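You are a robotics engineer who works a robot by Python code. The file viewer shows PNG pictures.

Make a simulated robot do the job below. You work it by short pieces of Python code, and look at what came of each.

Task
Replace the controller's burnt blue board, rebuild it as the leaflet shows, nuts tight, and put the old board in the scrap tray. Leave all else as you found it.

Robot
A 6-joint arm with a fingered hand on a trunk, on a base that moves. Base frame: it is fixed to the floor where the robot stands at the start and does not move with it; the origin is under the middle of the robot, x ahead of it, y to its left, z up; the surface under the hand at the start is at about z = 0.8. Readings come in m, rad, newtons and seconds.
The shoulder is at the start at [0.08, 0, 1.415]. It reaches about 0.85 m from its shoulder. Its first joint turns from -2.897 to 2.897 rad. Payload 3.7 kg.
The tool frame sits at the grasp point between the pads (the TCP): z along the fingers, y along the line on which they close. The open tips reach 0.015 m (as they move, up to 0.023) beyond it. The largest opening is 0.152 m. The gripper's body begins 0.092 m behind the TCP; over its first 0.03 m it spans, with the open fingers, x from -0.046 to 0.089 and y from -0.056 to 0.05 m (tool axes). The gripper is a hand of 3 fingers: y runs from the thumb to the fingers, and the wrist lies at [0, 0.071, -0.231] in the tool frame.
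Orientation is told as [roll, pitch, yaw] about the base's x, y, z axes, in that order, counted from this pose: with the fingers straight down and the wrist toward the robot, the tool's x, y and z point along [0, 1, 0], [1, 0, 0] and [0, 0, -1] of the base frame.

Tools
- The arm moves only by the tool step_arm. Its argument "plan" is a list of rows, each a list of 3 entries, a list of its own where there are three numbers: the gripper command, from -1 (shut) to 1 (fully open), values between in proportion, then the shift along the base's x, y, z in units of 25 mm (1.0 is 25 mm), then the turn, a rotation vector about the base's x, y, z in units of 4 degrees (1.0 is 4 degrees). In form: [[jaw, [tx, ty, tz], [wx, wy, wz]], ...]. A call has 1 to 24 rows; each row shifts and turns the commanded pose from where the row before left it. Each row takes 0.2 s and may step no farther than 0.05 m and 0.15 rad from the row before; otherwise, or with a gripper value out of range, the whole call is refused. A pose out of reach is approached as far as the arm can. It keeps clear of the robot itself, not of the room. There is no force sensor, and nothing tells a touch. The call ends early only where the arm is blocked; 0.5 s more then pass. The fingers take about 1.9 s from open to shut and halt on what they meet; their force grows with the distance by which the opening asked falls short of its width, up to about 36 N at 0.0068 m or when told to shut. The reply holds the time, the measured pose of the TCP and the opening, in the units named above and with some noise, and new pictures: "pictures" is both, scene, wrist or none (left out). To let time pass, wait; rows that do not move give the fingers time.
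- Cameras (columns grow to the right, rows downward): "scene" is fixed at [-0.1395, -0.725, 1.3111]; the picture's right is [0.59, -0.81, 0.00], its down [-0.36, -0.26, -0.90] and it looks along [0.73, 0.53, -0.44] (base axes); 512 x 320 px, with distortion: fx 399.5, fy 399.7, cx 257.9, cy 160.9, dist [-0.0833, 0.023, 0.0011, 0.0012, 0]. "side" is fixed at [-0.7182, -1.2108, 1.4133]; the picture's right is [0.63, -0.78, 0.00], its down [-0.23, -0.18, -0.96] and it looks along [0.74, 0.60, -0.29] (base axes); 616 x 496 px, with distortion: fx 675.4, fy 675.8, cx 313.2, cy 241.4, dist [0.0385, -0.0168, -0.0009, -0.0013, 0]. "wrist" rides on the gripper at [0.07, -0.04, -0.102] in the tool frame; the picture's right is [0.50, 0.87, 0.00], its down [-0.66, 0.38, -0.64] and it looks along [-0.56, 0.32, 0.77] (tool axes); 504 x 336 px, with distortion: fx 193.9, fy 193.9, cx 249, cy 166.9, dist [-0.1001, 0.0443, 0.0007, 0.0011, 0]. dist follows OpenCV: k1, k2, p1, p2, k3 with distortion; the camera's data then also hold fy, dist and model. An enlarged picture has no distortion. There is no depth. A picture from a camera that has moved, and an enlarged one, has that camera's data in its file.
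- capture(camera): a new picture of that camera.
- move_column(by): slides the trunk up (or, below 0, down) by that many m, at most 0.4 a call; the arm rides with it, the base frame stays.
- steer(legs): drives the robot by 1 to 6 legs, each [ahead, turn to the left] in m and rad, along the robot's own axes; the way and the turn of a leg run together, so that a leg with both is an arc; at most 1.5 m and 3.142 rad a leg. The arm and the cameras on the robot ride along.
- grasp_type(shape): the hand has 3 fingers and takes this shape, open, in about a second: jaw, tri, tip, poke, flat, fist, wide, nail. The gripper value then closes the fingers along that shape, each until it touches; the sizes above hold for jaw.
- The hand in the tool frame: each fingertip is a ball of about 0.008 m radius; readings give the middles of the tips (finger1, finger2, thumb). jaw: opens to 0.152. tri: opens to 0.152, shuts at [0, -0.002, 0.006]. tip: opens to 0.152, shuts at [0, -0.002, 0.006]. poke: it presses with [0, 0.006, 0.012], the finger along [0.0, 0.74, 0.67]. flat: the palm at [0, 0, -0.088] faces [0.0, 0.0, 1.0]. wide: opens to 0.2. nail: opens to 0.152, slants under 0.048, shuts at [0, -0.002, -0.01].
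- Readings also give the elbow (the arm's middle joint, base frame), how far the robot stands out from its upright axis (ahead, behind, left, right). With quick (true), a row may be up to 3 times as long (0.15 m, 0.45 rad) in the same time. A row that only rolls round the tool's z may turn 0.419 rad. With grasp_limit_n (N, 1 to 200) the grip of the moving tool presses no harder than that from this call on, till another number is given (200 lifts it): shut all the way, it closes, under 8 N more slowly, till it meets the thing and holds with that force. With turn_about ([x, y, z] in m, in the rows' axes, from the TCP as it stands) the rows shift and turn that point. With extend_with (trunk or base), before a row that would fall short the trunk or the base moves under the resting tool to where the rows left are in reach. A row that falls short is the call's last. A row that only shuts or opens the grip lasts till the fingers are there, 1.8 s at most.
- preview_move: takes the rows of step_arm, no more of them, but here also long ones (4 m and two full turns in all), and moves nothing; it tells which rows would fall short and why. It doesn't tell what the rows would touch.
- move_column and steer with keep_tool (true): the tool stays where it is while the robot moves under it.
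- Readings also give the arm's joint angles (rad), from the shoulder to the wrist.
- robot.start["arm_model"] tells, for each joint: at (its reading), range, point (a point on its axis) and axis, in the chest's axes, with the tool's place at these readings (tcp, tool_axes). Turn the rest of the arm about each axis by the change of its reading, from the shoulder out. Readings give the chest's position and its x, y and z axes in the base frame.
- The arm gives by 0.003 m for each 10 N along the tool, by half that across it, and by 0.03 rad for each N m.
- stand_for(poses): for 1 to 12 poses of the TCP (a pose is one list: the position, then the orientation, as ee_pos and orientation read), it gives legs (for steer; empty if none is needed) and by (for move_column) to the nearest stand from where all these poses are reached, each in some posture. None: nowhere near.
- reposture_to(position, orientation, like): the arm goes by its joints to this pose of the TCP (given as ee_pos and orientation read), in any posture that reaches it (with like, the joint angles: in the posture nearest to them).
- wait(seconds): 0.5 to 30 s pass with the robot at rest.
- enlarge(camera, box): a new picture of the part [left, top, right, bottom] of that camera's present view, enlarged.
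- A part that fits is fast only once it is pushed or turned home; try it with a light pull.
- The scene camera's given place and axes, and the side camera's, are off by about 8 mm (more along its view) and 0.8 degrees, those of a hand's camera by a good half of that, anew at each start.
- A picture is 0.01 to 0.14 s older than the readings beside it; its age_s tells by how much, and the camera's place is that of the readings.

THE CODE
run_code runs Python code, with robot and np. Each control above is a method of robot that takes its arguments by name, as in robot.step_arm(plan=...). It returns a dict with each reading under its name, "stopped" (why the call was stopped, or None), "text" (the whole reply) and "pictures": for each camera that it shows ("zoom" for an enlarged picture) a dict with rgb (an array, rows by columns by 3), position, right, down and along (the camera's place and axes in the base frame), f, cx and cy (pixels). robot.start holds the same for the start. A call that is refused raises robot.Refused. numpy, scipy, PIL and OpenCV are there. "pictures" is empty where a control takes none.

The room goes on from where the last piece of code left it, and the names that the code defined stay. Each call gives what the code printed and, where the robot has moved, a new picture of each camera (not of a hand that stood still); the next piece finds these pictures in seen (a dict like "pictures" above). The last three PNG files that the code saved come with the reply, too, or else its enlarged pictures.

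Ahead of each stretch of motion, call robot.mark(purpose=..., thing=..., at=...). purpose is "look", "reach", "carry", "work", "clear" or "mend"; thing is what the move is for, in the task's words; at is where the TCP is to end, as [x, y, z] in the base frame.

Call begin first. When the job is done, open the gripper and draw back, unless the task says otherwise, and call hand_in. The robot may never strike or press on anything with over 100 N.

Request:
begin()

```text
The code runs in /workdir/runs/start0.
clock: 0.0
ee_pos: [0.3945, -0.4506, 1.0504]
orientation: [-0.001, -0.001, 0.001]
opening: 0.1518
shape: jaw
fingertips: [[0.0725, 0.042, 0.0052], [-0.0734, 0.0417, 0.006], [-0.0003, -0.0839, 0.0057]]
joint angles: [0.864, 1.267, 0.0, 0.195, -0.545, -1.908, -0.929]
elbow: [0.2972, -0.2571, 1.3435]
trunk travel left (down, up): [-0.775, 0.065]
robot x, y, heading: [-0.002, 0.0002, -0.003]
stands out: [0.526, 0.268, 0.304, 0.536]
chest position: [-0.0004, -0.001, 1.4161]
chest axes: [[1.0, 0.0, 0.0], [0.0, 1.0, 0.0002], [0.0, -0.0002, 1.0]]
at 0 s; pictures: scene, wrist, side
```

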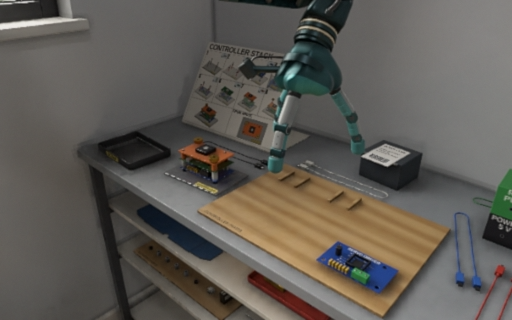

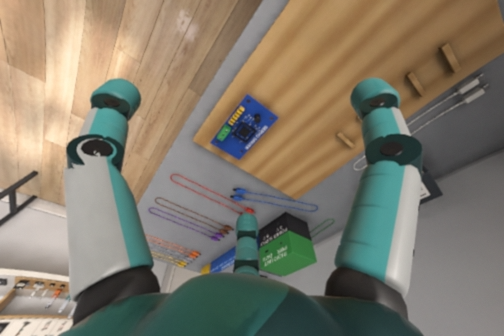

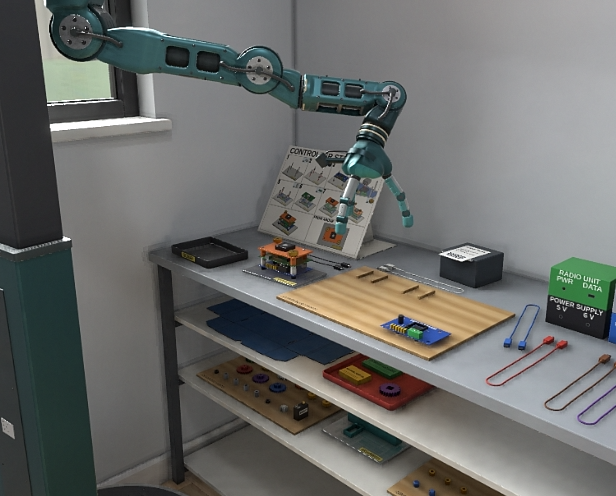

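```python
from PIL import Image
import json
print(robot.start.keys())
print({k:v for k,v in robot.start.items() if k not in('pictures','text')})
def save(p,name,scale=1):
    im=Image.fromarray(np.asarray(p['rgb']).astype(np.uint8))
    if scale!=1: im=im.resize((int(im.width*scale),int(im.height*scale)),Image.LANCZOS)
    im.save(name); return im
r=robot.enlarge(camera='scene',box=[180,35,310,150]); print(r['text']); save(r['pictures']['zoom'],'a.png')
print({k:v for k,v in r['pictures']['zoom'].items() if k!='rgb'}, r['pictures']['zoom']['rgb'].shape)
r=robot.enlarge(camera='scene',box=[160,125,270,205]); save(r['pictures']['zoom'],'b.png')
r=robot.enlarge(camera='side',box=[245,225,335,295]); save(r['pictures']['zoom'],'c.png')
```

```text
dict_keys(['stopped', 'text', 'clock', 'ee_pos', 'orientation', 'opening', 'shape', 'fingertips', 'joint angles', 'elbow', 'trunk travel left (down, up)', 'robot x, y, heading', 'stands out', 'chest position', 'chest axes', 'pictures', 'arm_model'])
{'stopped': None, 'clock': 0.0, 'ee_pos': [0.3945, -0.4506, 1.0504], 'orientation': [-0.001, -0.001, 0.001], 'opening': 0.1518, 'shape': 'jaw', 'fingertips': [[0.0725, 0.042, 0.0052], [-0.0734, 0.0417, 0.006], [-0.0003, -0.0839, 0.0057]], 'joint angles': [0.864, 1.267, 0.0, 0.195, -0.545, -1.908, -0.929], 'elbow': [0.2972, -0.2571, 1.3435], 'trunk travel left (down, up)': [-0.775, 0.065], 'robot x, y, heading': [-0.002, 0.0002, -0.003], 'stands out': [0.526, 0.268, 0.304, 0.536], 'chest position': [-0.0004, -0.001, 1.4161], 'chest axes': [[1.0, 0.0, 0.0], [0.0, 1.0, 0.0002], [0.0, -0.0002, 1.0]], 'arm_model': {'at': [0.86429, 1.26641, 0.0, 0.19513, -0.54402, -1.90799, -0.92886], 'range': [[-2.86234, 2.86234], [-1.15192, 2.16421], [0.0, 0.0], [0.03491, 2.56563], [-2.86234, 2.86234], [-2.00713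, 0.95993], [-3.00197, 3.00197]], 'point': [[0.08, 0.0003, 0.0983], [0.08, 0.0002, 0.0001], [0.1434, -0.0741, -0.0306], [0.2982, -0.2554, -0.0687], [0.3497, -0.3158, -0.1127], [0.4646, -0.4504, -0.1321], [0.4196, -0.4504, -0.1857]], 'axis': [[0.0, -0.0002, -1.0], [-0.7606, -0.6492, 0.0001], [0.0, 0.0, 0.0], [-0.7606, -0.6492, 0.0001], [0.6454, -0.7561, -0.1089], [-0.6142, -0.5984, 0.5145], [-0.6421, 0.0, -0.7666]], 'slides': [False, False, False, False, False, False, False], 'tcp': [0.3941, -0.4504, -0.3627], 'tool_axes': [[0.0003, 1.0, -0.0003], [1.0, -0.0003, 0.0009], [0.0009, -0.0003, -1.0]]}}
2.74 times; it has an f, cx and cy of its own
{'position': array([-0.1395, -0.725 ,  1.3111]), 'right': array([ 0.5851, -0.811 ,  0.    ]), 'down': array([-0.3579, -0.2582, -0.8974]), 'along': array([ 0.7277,  0.5251, -0.4413]), 'f': 1096.2, 'cx': 292.1, 'cy': 349.7, 'age_s': 0.043} (320, 512, 3)
at 0 s; pictures: a.png, b.png, c.png
```

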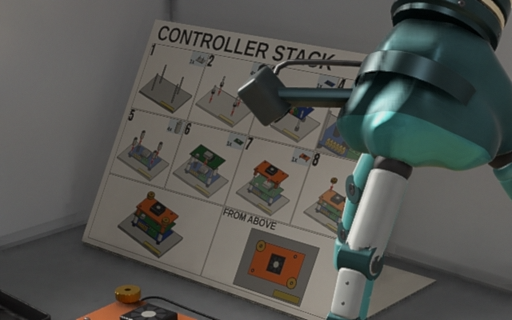

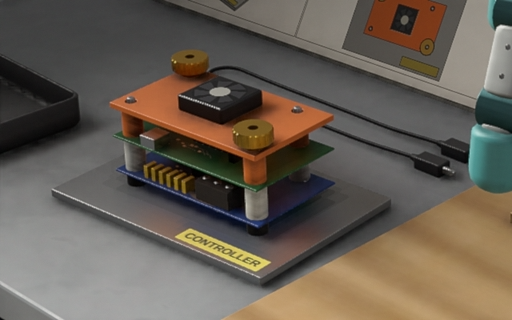

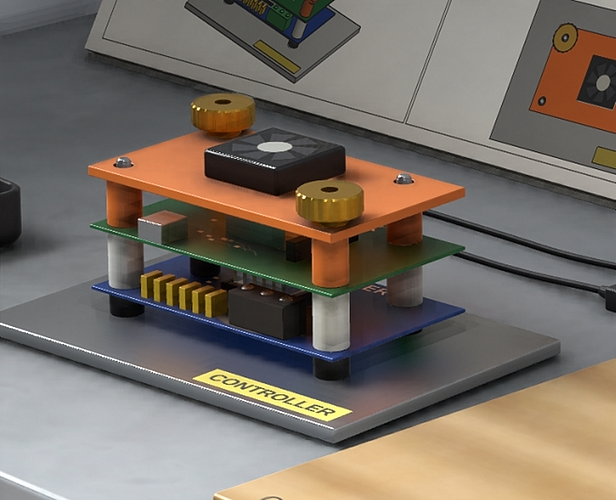

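```python
def zoom(cam,box,name=None,scale=1):
    r=robot.enlarge(camera=cam,box=box); p=r['pictures']['zoom']
    if name: save(p,name,scale)
    return p
zoom('side',[272,150,342,206],'a.png',2)
zoom('side',[255,190,335,254],'b.png',2)
zoom('side',[320,155,395,215],'c.png',2)
```

```text
at 0 s; pictures: a.png, b.png, c.png
```

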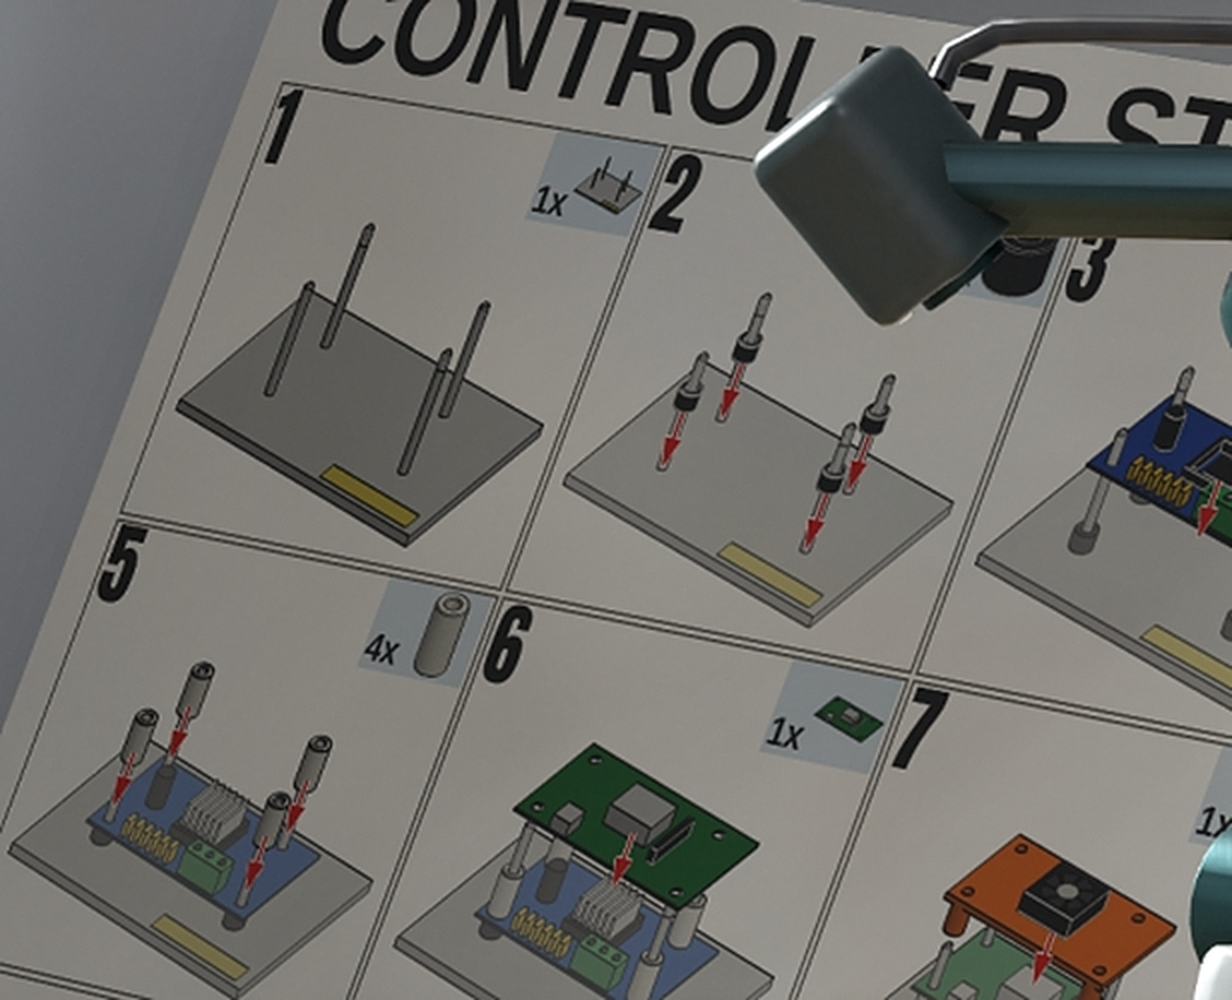

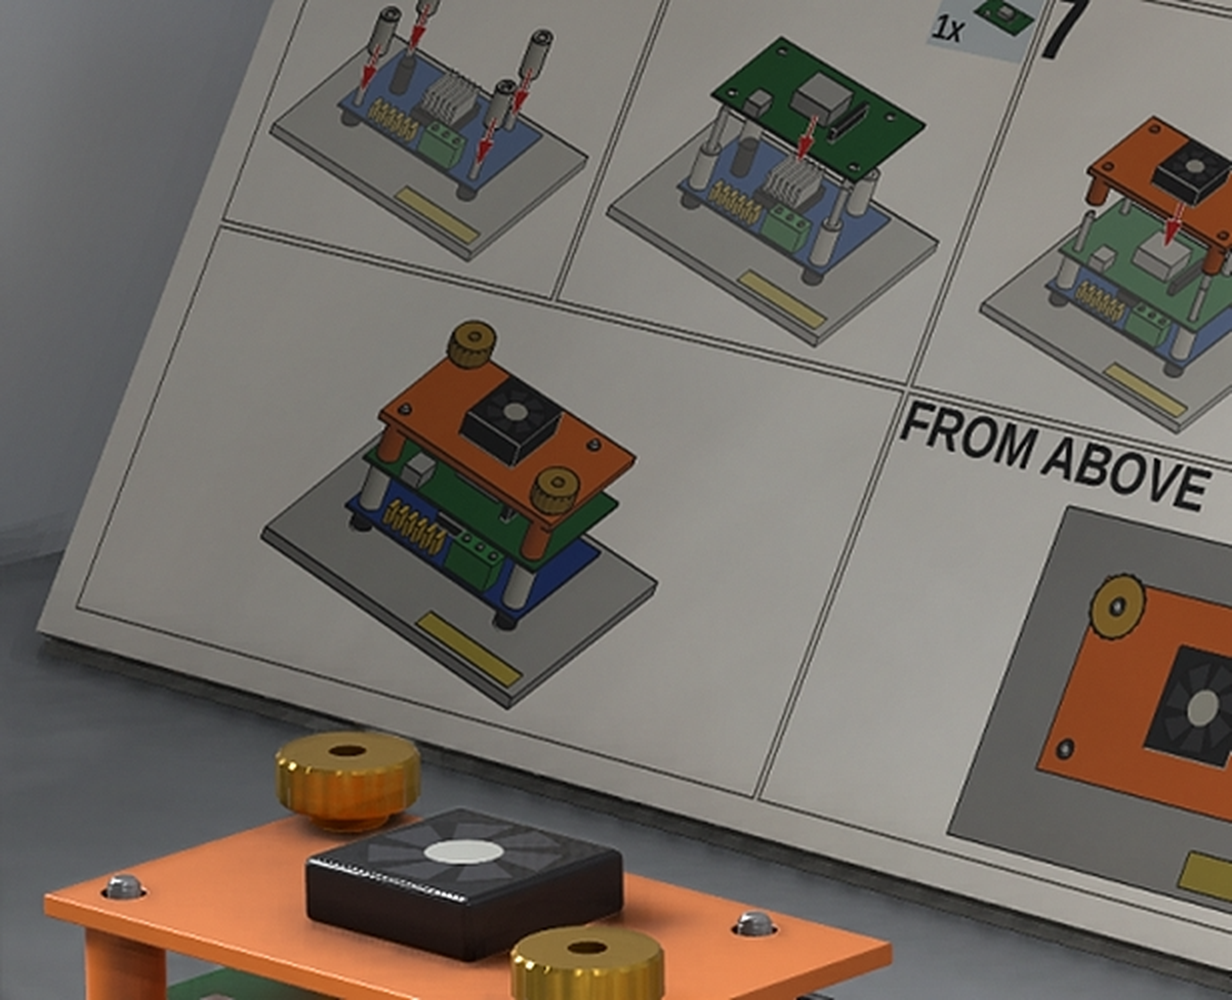

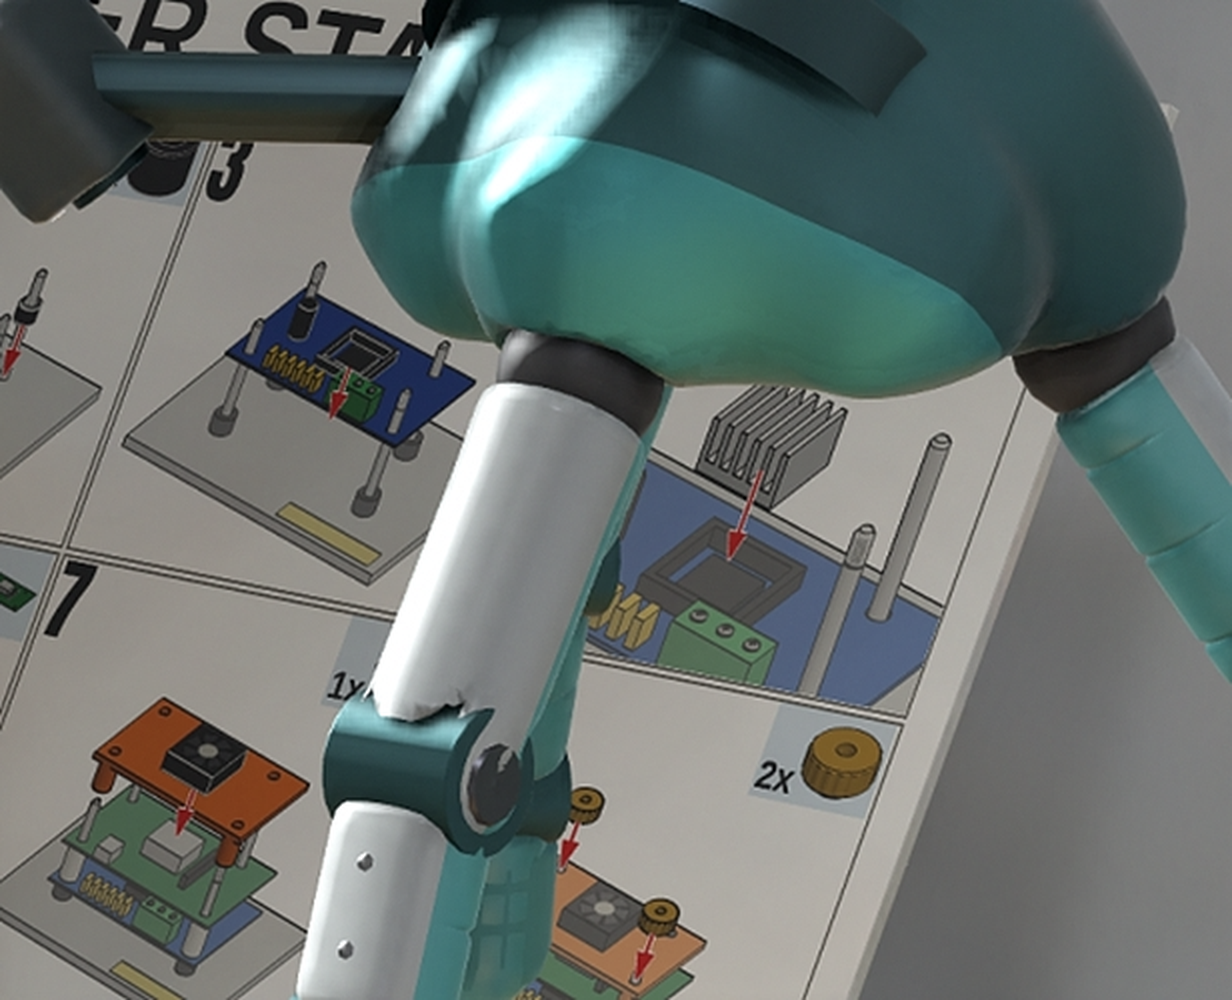

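```python
zoom('scene',[190,48,270,98],'a.png',2)
zoom('scene',[185,75,285,145],'b.png',2)
zoom('scene',[310,235,410,300],'c.png',2)
```

```text
at 0 s; pictures: a.png, b.png, c.png
```

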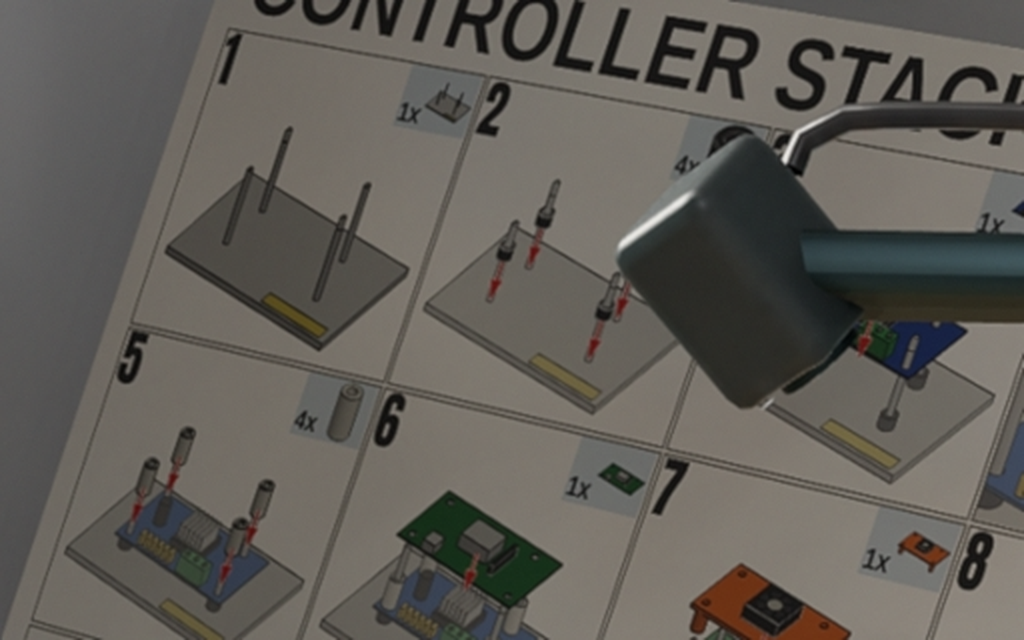

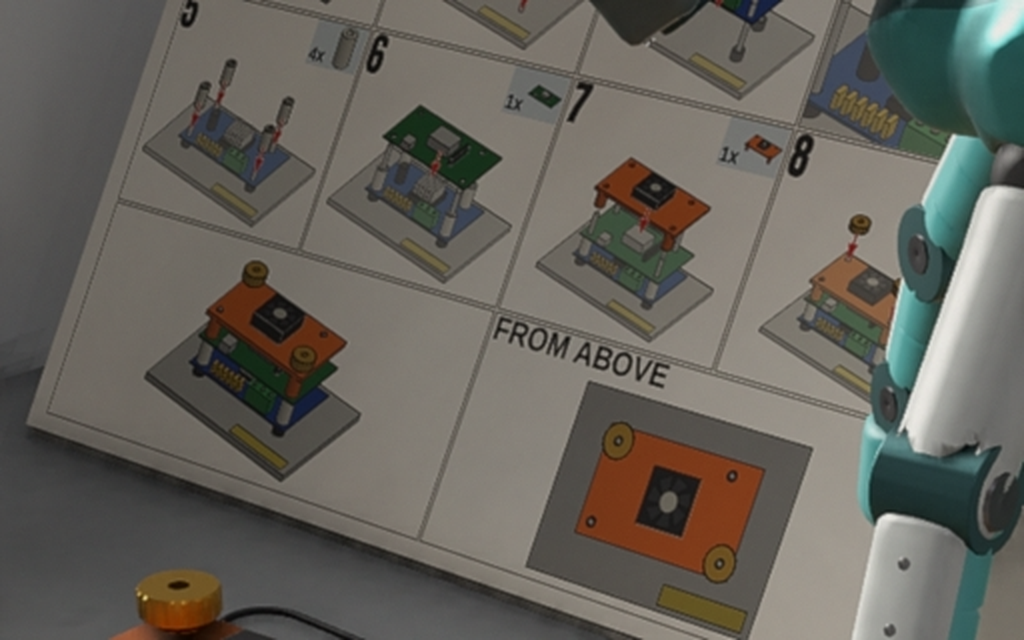

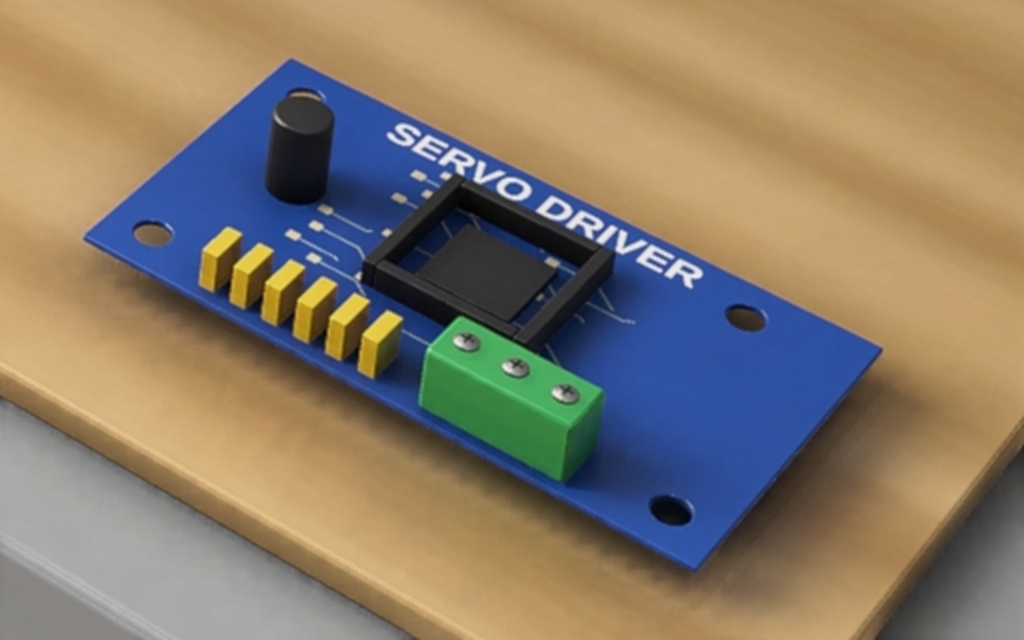

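```python
zoom('scene',[255,150,395,230],'a.png',2)
zoom('side',[370,300,460,365],'b.png',2)
zoom('scene',[85,120,185,185],'c.png',2)
```

```text
at 0 s; pictures: a.png, b.png, c.png
```

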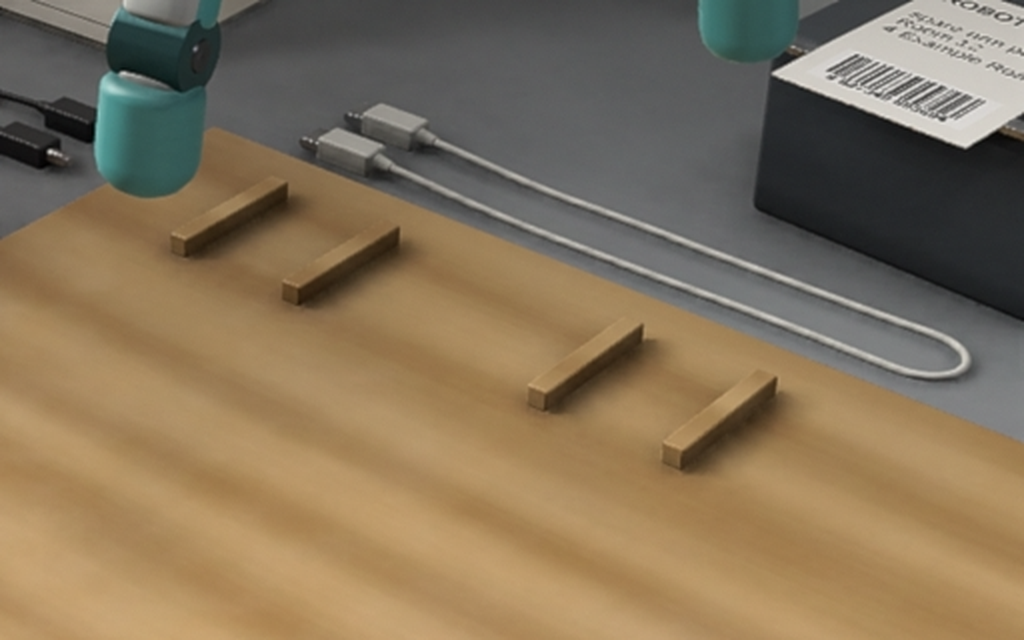

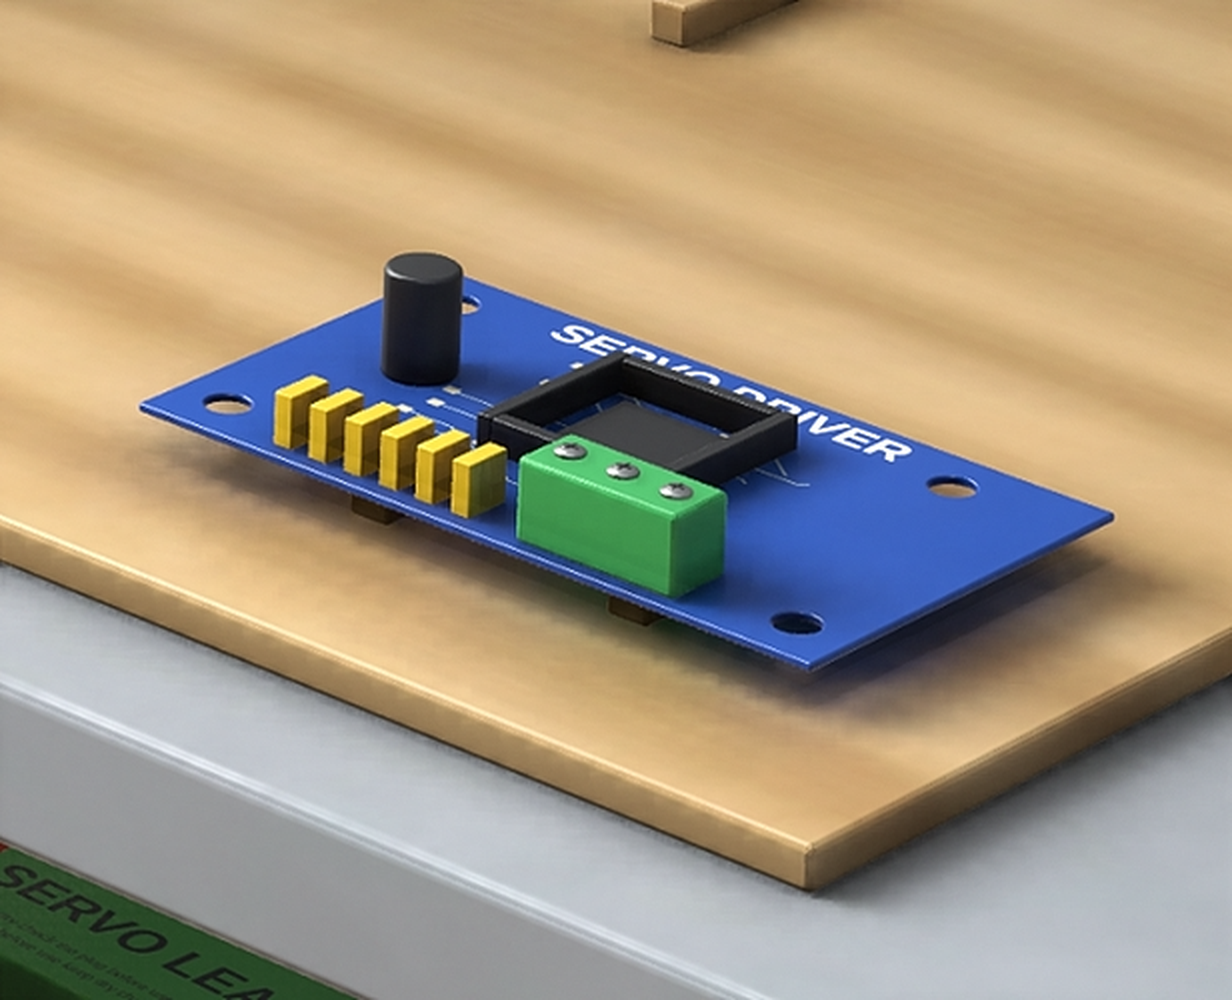

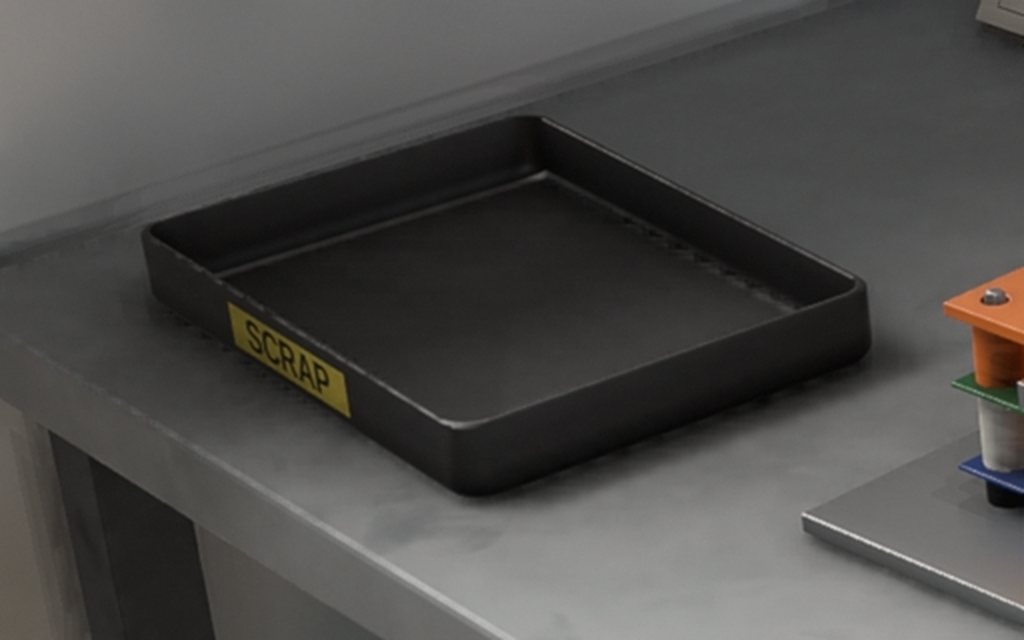

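```python
zoom('side',[270,255,450,345],'a.png',2)
zoom('scene',[350,130,430,195],'b.png',2)
zoom('wrist',[190,80,300,170],'c.png',2)
```

```text
at 0 s; pictures: a.png, b.png, c.png
```

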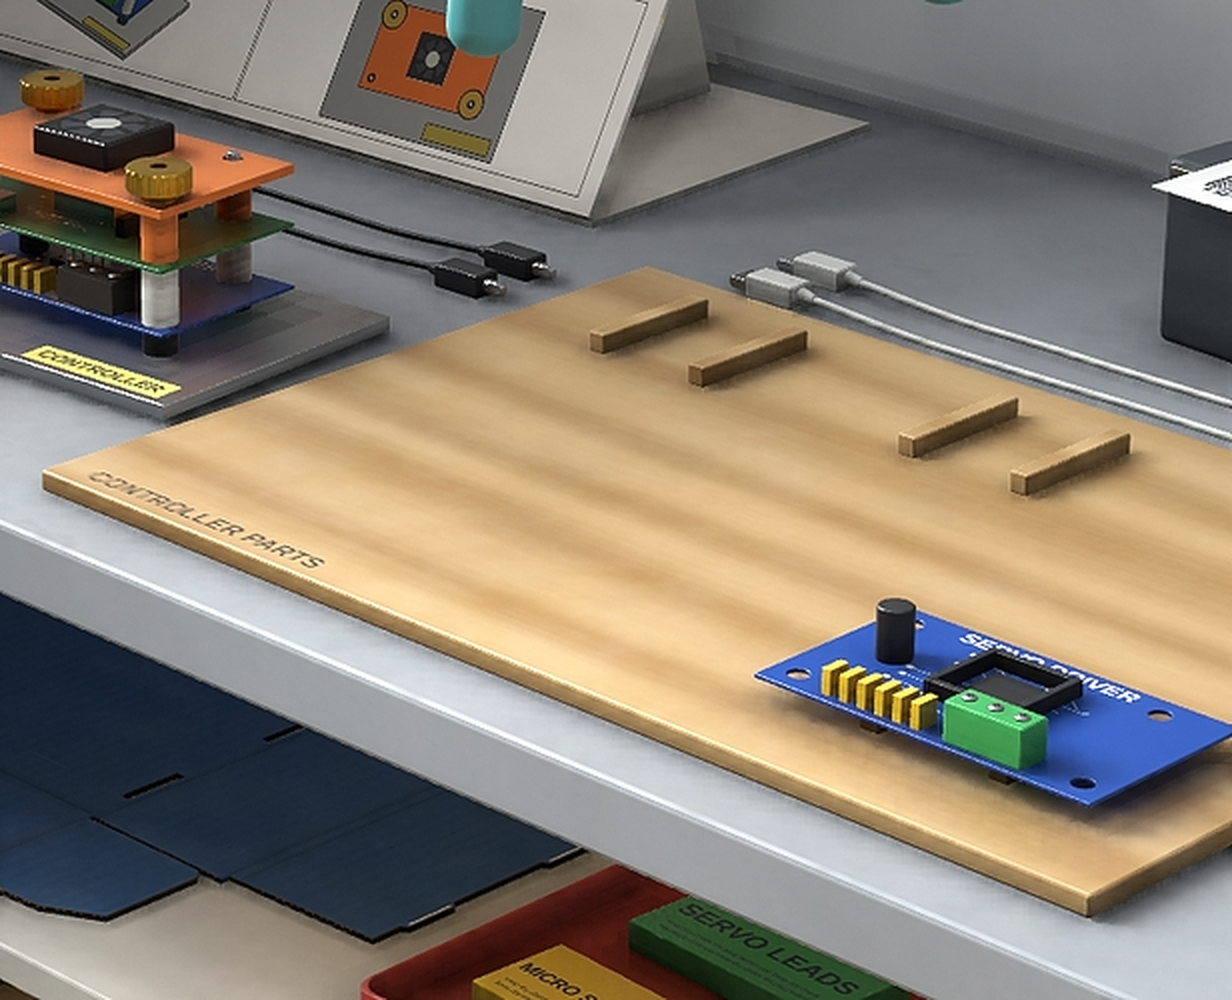

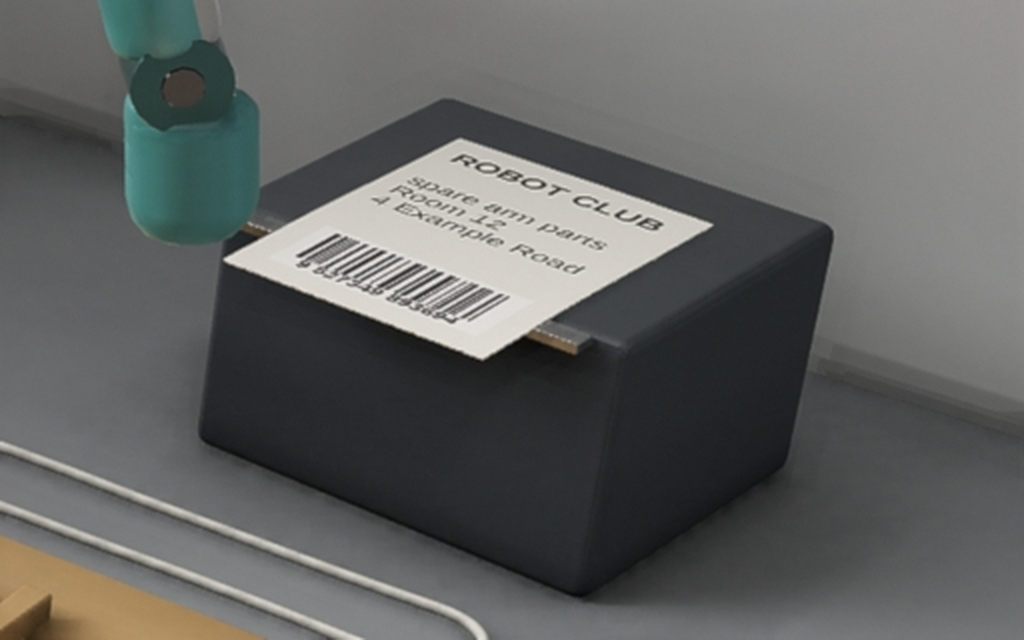

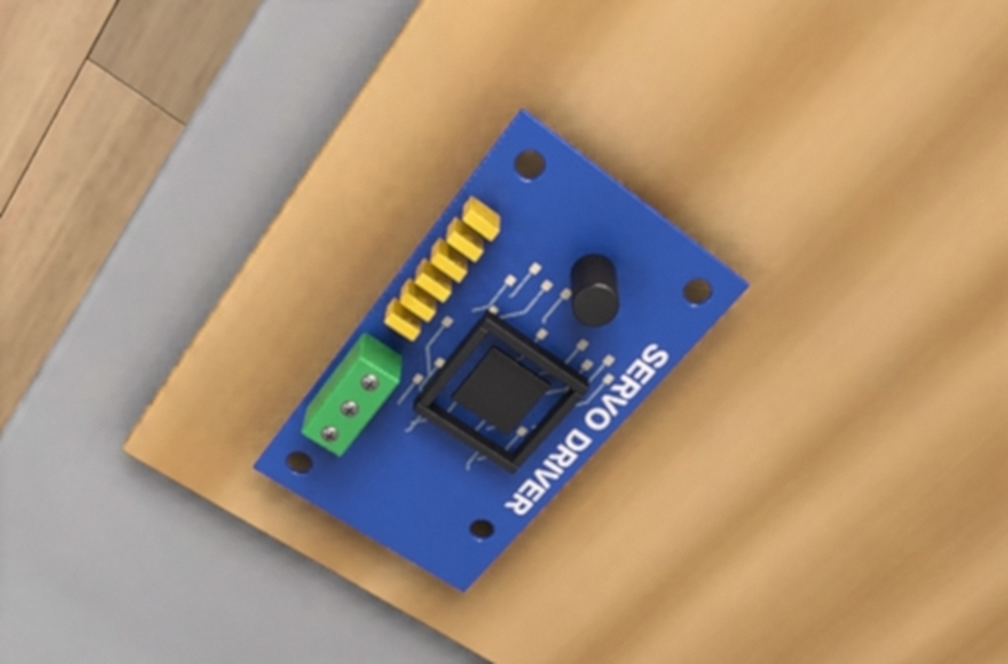

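```python
import cv2, pickle
from scipy.spatial.transform import Rotation as Rot
from scipy.optimize import least_squares
from PIL import ImageDraw
PICS={}
LAST={'r':robot.start}
def Z(cam,box,key,show=None,scale=2,n=1):
    ims=[];ps=[]
    for i in range(n):
        r=robot.enlarge(camera=cam,box=[int(round(b)) for b in box]); p=dict(r['pictures']['zoom']); ims.append(p['rgb'].astype(np.float32)); ps.append(p)
    p['rgb']=np.mean(ims,0); p['cam']=cam
    for k in('position','right','down','along'): p[k]=np.mean([q[k] for q in ps],0)
    PICS[key]=p
    if show: save(p,show,scale)
    return p
r=robot.enlarge(camera='wrist',box=[190,80,300,170]); print(r.keys()); print({k:v for k,v in r['pictures']['zoom'].items() if k!='rgb'})
for i in range(4):
    r=robot.capture(camera='wrist'); print({k:v for k,v in r['pictures']['wrist'].items() if k!='rgb'}); print(r['text'])
Z('scene',[163,133,249,187],'sc0','a.png',n=3)
Z('side',[235,222,338,305],'si0','b.png',n=3)
for k in PICS: print(k,{a:b for a,b in PICS[k].items() if a!='rgb'})
```

```text
dict_keys(['stopped', 'text', '3.59 times; it has an f, cx and cy of its own', 'pictures'])
{'position': array([ 0.3538, -0.3808,  1.1538]), 'right': array([8.661e-01, 5.000e-01, 8.000e-04]), 'down': array([ 0.3823, -0.6634,  0.6433]), 'along': array([ 0.3222, -0.5568, -0.7657]), 'f': 695.2, 'cx': 267.2, 'cy': 320.5, 'age_s': 0.022}
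{'position': array([ 0.3538, -0.3808,  1.1538]), 'right': array([8.661e-01, 5.000e-01, 8.000e-04]), 'down': array([ 0.3823, -0.6634,  0.6433]), 'along': array([ 0.3222, -0.5568, -0.7657]), 'f': 193.9, 'cx': 249.0, 'cy': 166.9, 'fy': 193.9, 'dist': array([-0.1001,  0.0443,  0.0007,  0.0011,  0.    ]), 'model': 'radial', 'age_s': 0.022}
taken
{'position': array([ 0.3538, -0.3808,  1.1538]), 'right': array([8.661e-01, 5.000e-01, 8.000e-04]), 'down': array([ 0.3823, -0.6634,  0.6433]), 'along': array([ 0.3222, -0.5568, -0.7657]), 'f': 193.9, 'cx': 249.0, 'cy': 166.9, 'fy': 193.9, 'dist': array([-0.1001,  0.0443,  0.0007,  0.0011,  0.    ]), 'model': 'radial', 'age_s': 0.022}
taken
{'position': array([ 0.3538, -0.3808,  1.1538]), 'right': array([8.661e-01, 5.000e-01, 8.000e-04]), 'down': array([ 0.3823, -0.6634,  0.6433]), 'along': array([ 0.3222, -0.5568, -0.7657]), 'f': 193.9, 'cx': 249.0, 'cy': 166.9, 'fy': 193.9, 'dist': array([-0.1001,  0.0443,  0.0007,  0.0011,  0.    ]), 'model': 'radial', 'age_s': 0.022}
taken
{'position': array([ 0.3538, -0.3808,  1.1538]), 'right': array([8.661e-01, 5.000e-01, 8.000e-04]), 'down': array([ 0.3823, -0.6634,  0.6433]), 'along': array([ 0.3222, -0.5568, -0.7657]), 'f': 193.9, 'cx': 249.0, 'cy': 166.9, 'fy': 193.9, 'dist': array([-0.1001,  0.0443,  0.0007,  0.0011,  0.    ]), 'model': 'radial', 'age_s': 0.022}
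taken
sc0 {'position': array([-0.1395, -0.725 ,  1.3111]), 'right': array([ 0.5851, -0.811 ,  0.    ]), 'down': array([-0.3579, -0.2582, -0.8974]), 'along': array([ 0.7277,  0.5251, -0.4413]), 'f': 2355.6, 'cx': 563.9, 'cy': 165.4, 'age_s': 0.043, 'cam': 'scene'}
si0 {'position': array([-0.7182, -1.2108,  1.4133]), 'right': array([ 0.6314, -0.7755,  0.    ]), 'down': array([-0.2253, -0.1834, -0.9569]), 'along': array([ 0.742 ,  0.6041, -0.2906]), 'f': 4042.5, 'cx': 467.3, 'cy': 118.0, 'age_s': 0.014, 'cam': 'side'}
at 0 s; pictures: a.png, b.png
```

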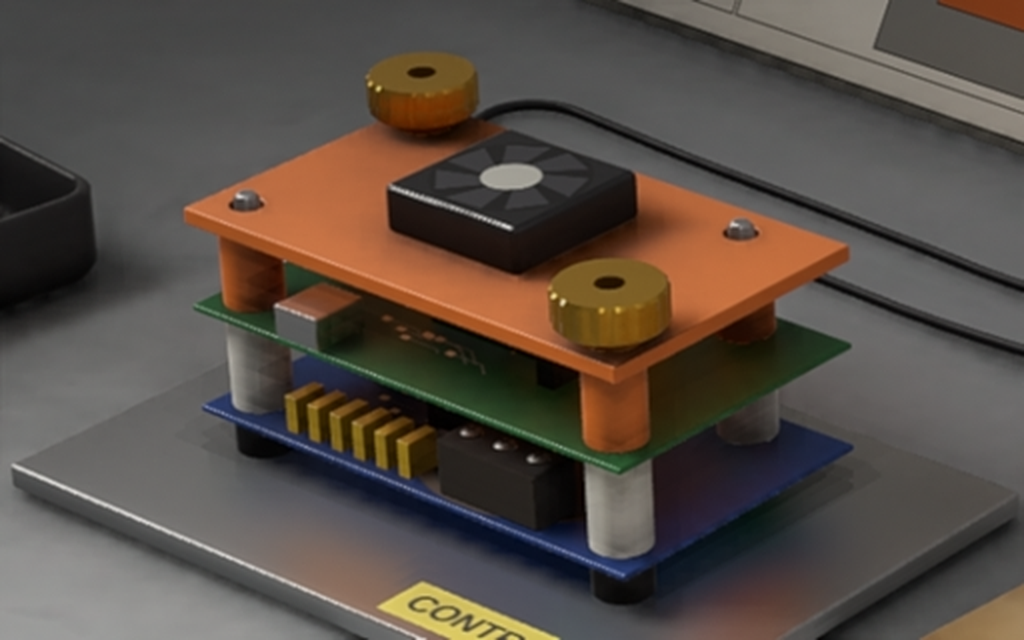

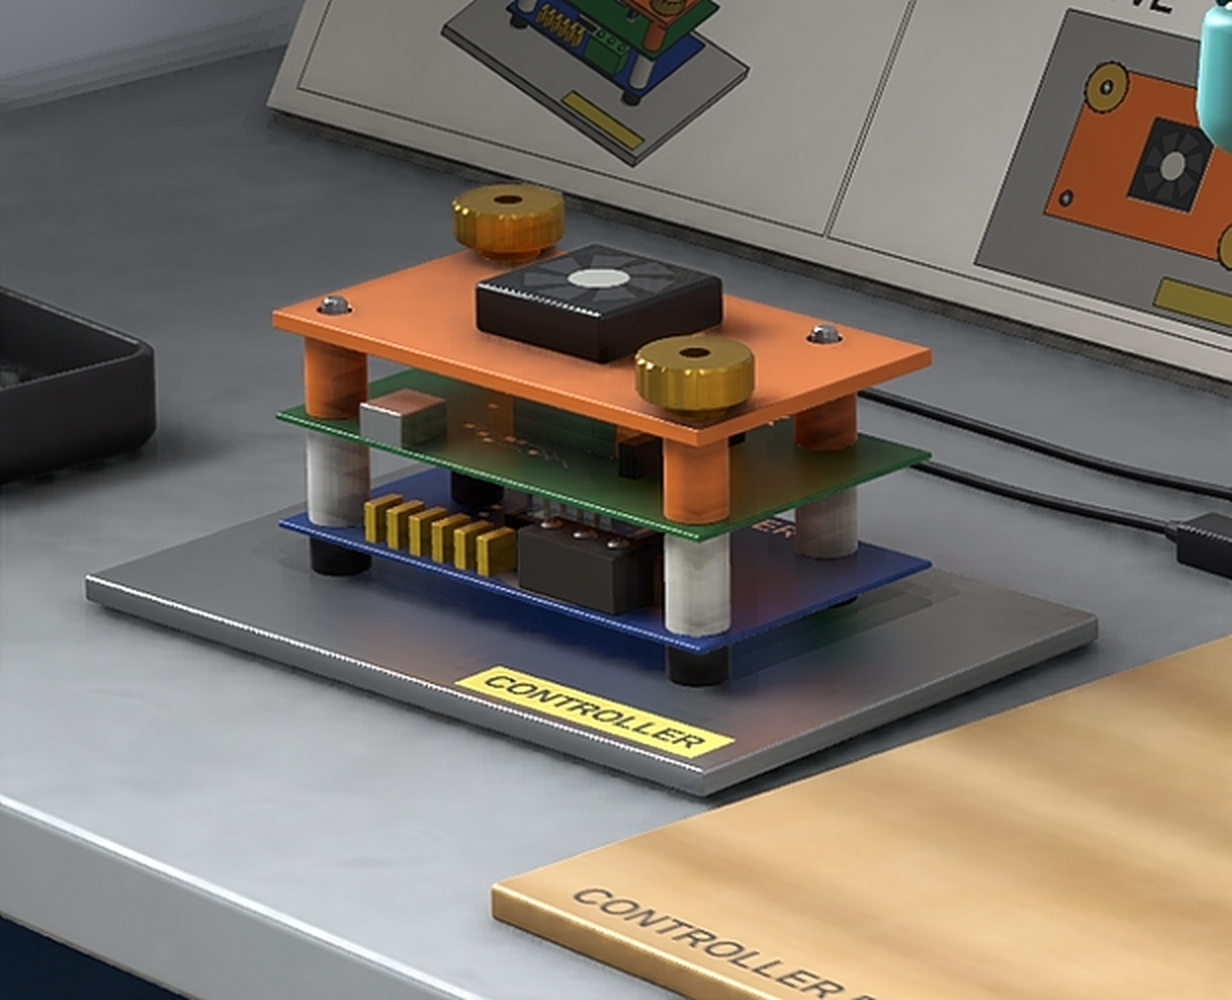

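```python
CAL={'scene':np.zeros(6),'side':np.zeros(6),'wrist':np.zeros(6)}
def campose(p,cal=None):
    c=(cal or CAL)[p['cam']]
    R=np.stack([p['right'],p['down'],p['along']],1); U,_,Vt=np.linalg.svd(R); R=U@Vt
    return np.array(p['position'])+R@c[:3], R@Rot.from_rotvec(c[3:]).as_matrix()
def ray(key,u,v,s=2,cal=None):
    p=PICS[key]; o,R=campose(p,cal)
    u=(u+0.5)/s-0.5; v=(v+0.5)/s-0.5
    d=R@np.array([(u-p['cx'])/p['f'],(v-p['cy'])/p['f'],1]); return o,d/np.linalg.norm(d)
def onz(key,u,v,z,s=2):
    o,d=ray(key,u,v,s); return o+d*(z-o[2])/d[2]
def proj(key,P,s=2,cal=None):
    p=PICS[key]; o,R=campose(p,cal); q=(np.atleast_2d(P)-o)@R
    uv=np.stack([q[:,0]/q[:,2]*p['f']+p['cx'],q[:,1]/q[:,2]*p['f']+p['cy']],1)
    uv=(uv+0.5)*s-0.5
    return uv[0] if np.ndim(P)==1 else uv
def tri(obs):
    A=np.zeros((3,3));b=np.zeros(3);rs=[ray(*o) for o in obs]
    for o,d in rs:
        M=np.eye(3)-np.outer(d,d);A+=M;b+=M@o
    P=np.linalg.solve(A,b)
    return P,[round(np.linalg.norm(np.cross(P-o,d))*1000,2) for o,d in rs]
np.set_printoptions(precision=4,suppress=True,linewidth=160)
Z('scene',[310,235,410,300],'sc_new',n=2); Z('side',[370,300,460,365],'si_new',n=2); Z('wrist',[190,80,300,170],'w_new',n=2)
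Z('scene',[255,150,395,230],'sc_rest'); Z('scene',[85,120,185,185],'sc_tray'); Z('side',[270,255,450,345],'si_mat')
new={'FL':[(84,237),(140,406),(523,109)],'FR':[(697,567),(810,663),(254,467)],'BR':[(882,348),(1113,513),(465,591)],'BL':[(291,58),None,(748,286)],
'hFL':[(153,233),(228,404),(529,164)],'hFR':[(671,510),(797,622),(299,462)],'hBR':[(747,318),(952,486),(482,529)],'hBL':[None,None,(697,291)]}
for k,v in new.items():
    ob=[(kk,*uv) for kk,uv in zip(['sc_new','si_new','w_new'],v) if uv]
    if len(ob)>1: print(k,*tri(ob))
print('plate')
for uv in [(86,598),(706,795),(1098,636)]: print(onz('si0',*uv,0.8))
for uv in [(13,484),(1018,517)]: print(onz('sc0',*uv,0.8))
for n,a,b in [('nutBL',(421,72),(508,199)),('nutFR',(608,283),(695,352)),('oFL',(185,208),(273,311)),('oFR',(614,369),(697,433)),('oBR',(849,246),(931,349))]:
    print(n,*tri([('sc0',*a),('si0',*b)]))
print('rests')
for uv in [(183,256),(288,196),(297,305),(400,243),(543,410),(644,340),(680,469),(777,391)]: print(onz('sc_rest',*uv,0.806))
print('tray')
for uv in [(155,298),(470,495),(872,355)]: print(onz('sc_tray',*uv,0.8))
```

```text
FL [ 0.4055 -0.4773  0.8191] [np.float64(9.26), np.float64(3.18), np.float64(6.11)]
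FR [ 0.3908 -0.6045  0.8184] [np.float64(7.49), np.float64(3.71), np.float64(3.85)]
BR [ 0.4642 -0.6136  0.8192] [np.float64(7.82), np.float64(4.75), np.float64(3.27)]
BL [ 0.4747 -0.4852  0.824 ] [np.float64(7.23), np.float64(7.23)]
hFL [ 0.4134 -0.488   0.8198] [np.float64(9.12), np.float64(3.47), np.float64(5.71)]
hFR [ 0.4011 -0.5961  0.8188] [np.float64(7.76), np.float64(3.88), np.float64(3.96)]
hBR [ 0.4571 -0.5902  0.8196] [np.float64(7.97), np.float64(4.46), np.float64(3.7)]
plate
[0.5065 0.0355 0.8   ]
[ 0.5003 -0.1559  0.8   ]
[ 0.6317 -0.1589  0.8   ]
[0.4881 0.045  0.8   ]
[ 0.611  -0.1526  0.8   ]
nutBL [ 0.5384 -0.0566  0.908 ] [np.float64(8.43), np.float64(8.43)]
nutFR [ 0.4996 -0.1441  0.8984] [np.float64(8.09), np.float64(8.09)]
oFL [ 0.4743 -0.0476  0.8965] [np.float64(7.68), np.float64(7.68)]
oFR [ 0.4944 -0.1491  0.8827] [np.float64(7.94), np.float64(7.94)]
oBR [ 0.5767 -0.1444  0.8787] [np.float64(8.51), np.float64(8.51)]
rests
[ 0.6298 -0.2414  0.806 ]
[ 0.6912 -0.2482  0.806 ]
[ 0.6236 -0.2926  0.806 ]
[ 0.6838 -0.2998  0.806 ]
[ 0.6118 -0.3929  0.806 ]
[ 0.6723 -0.4006  0.806 ]
[ 0.6056 -0.4438  0.806 ]
[ 0.6676 -0.4502  0.806 ]
tray
[0.4749 0.3298 0.8   ]
[0.4467 0.138  0.8   ]
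[0.5786 0.1141 0.8   ]
at 0 s; pictures: 034_zoom.png, 035_zoom.png, 036_zoom.png
```

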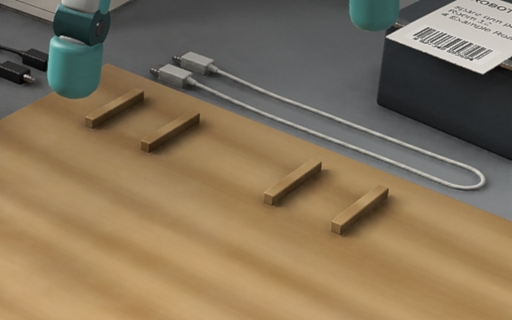

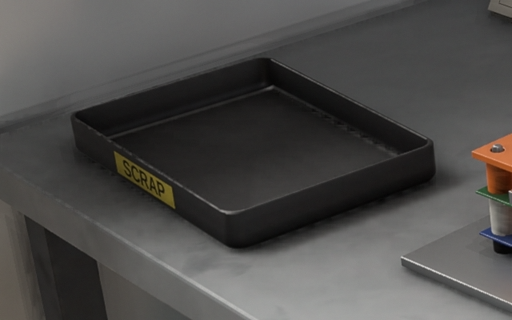

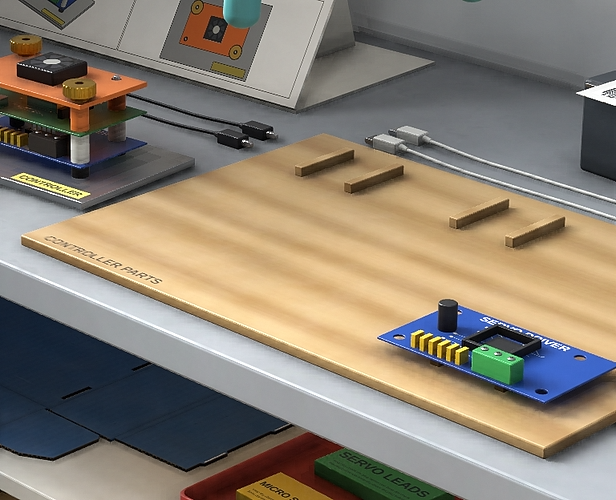

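```python
R0=np.array([[0,1,0],[1,0,0],[0,0,-1.]]).T
def Rtool(o): return Rot.from_euler('xyz',o).as_matrix()@R0
def tipsW(r):
    return np.array(r['ee_pos'])+np.array(r['fingertips'])@Rtool(r['orientation']).T
def overlay(key,pts,name,s=2,rad=None,lines=None,crop=None):
    p=PICS[key]; im=Image.fromarray(p['rgb'].astype(np.uint8)); im=im.resize((int(im.width*s),int(im.height*s)),Image.LANCZOS); d=ImageDraw.Draw(im)
    o,R=campose(p)
    for P in pts:
        u,v=proj(key,np.array(P),s); d.line([u-5,v,u+5,v],fill=(255,0,0)); d.line([u,v-5,u,v+5],fill=(255,0,0))
        if rad:
            rr=rad*p['f']*s/((np.array(P)-o)@R[:,2]); d.ellipse([u-rr,v-rr,u+rr,v+rr],outline=(255,255,0))
    for L in (lines or []):
        uv=proj(key,np.array(L),s); d.line([tuple(x) for x in uv],fill=(0,255,255))
    if crop: im=im.crop(crop)
    im.save(name)
T0=tipsW(robot.start); print(T0)
Z('scene',[255,105,375,180],'sc_t0',n=2); Z('side',[325,165,428,248],'si_t0',n=2); Z('wrist',[60,20,440,273],'w_t0',n=2)
overlay('sc_t0',T0,'a.png',rad=0.008);overlay('si_t0',T0,'b.png',rad=0.008);overlay('w_t0',T0,'c.png',rad=0.008)
```

```text
[[ 0.4364 -0.3781  1.0452]
 [ 0.4363 -0.524   1.0445]
 [ 0.3106 -0.451   1.0446]]
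at 0 s; pictures: a.png, b.png, c.png
```

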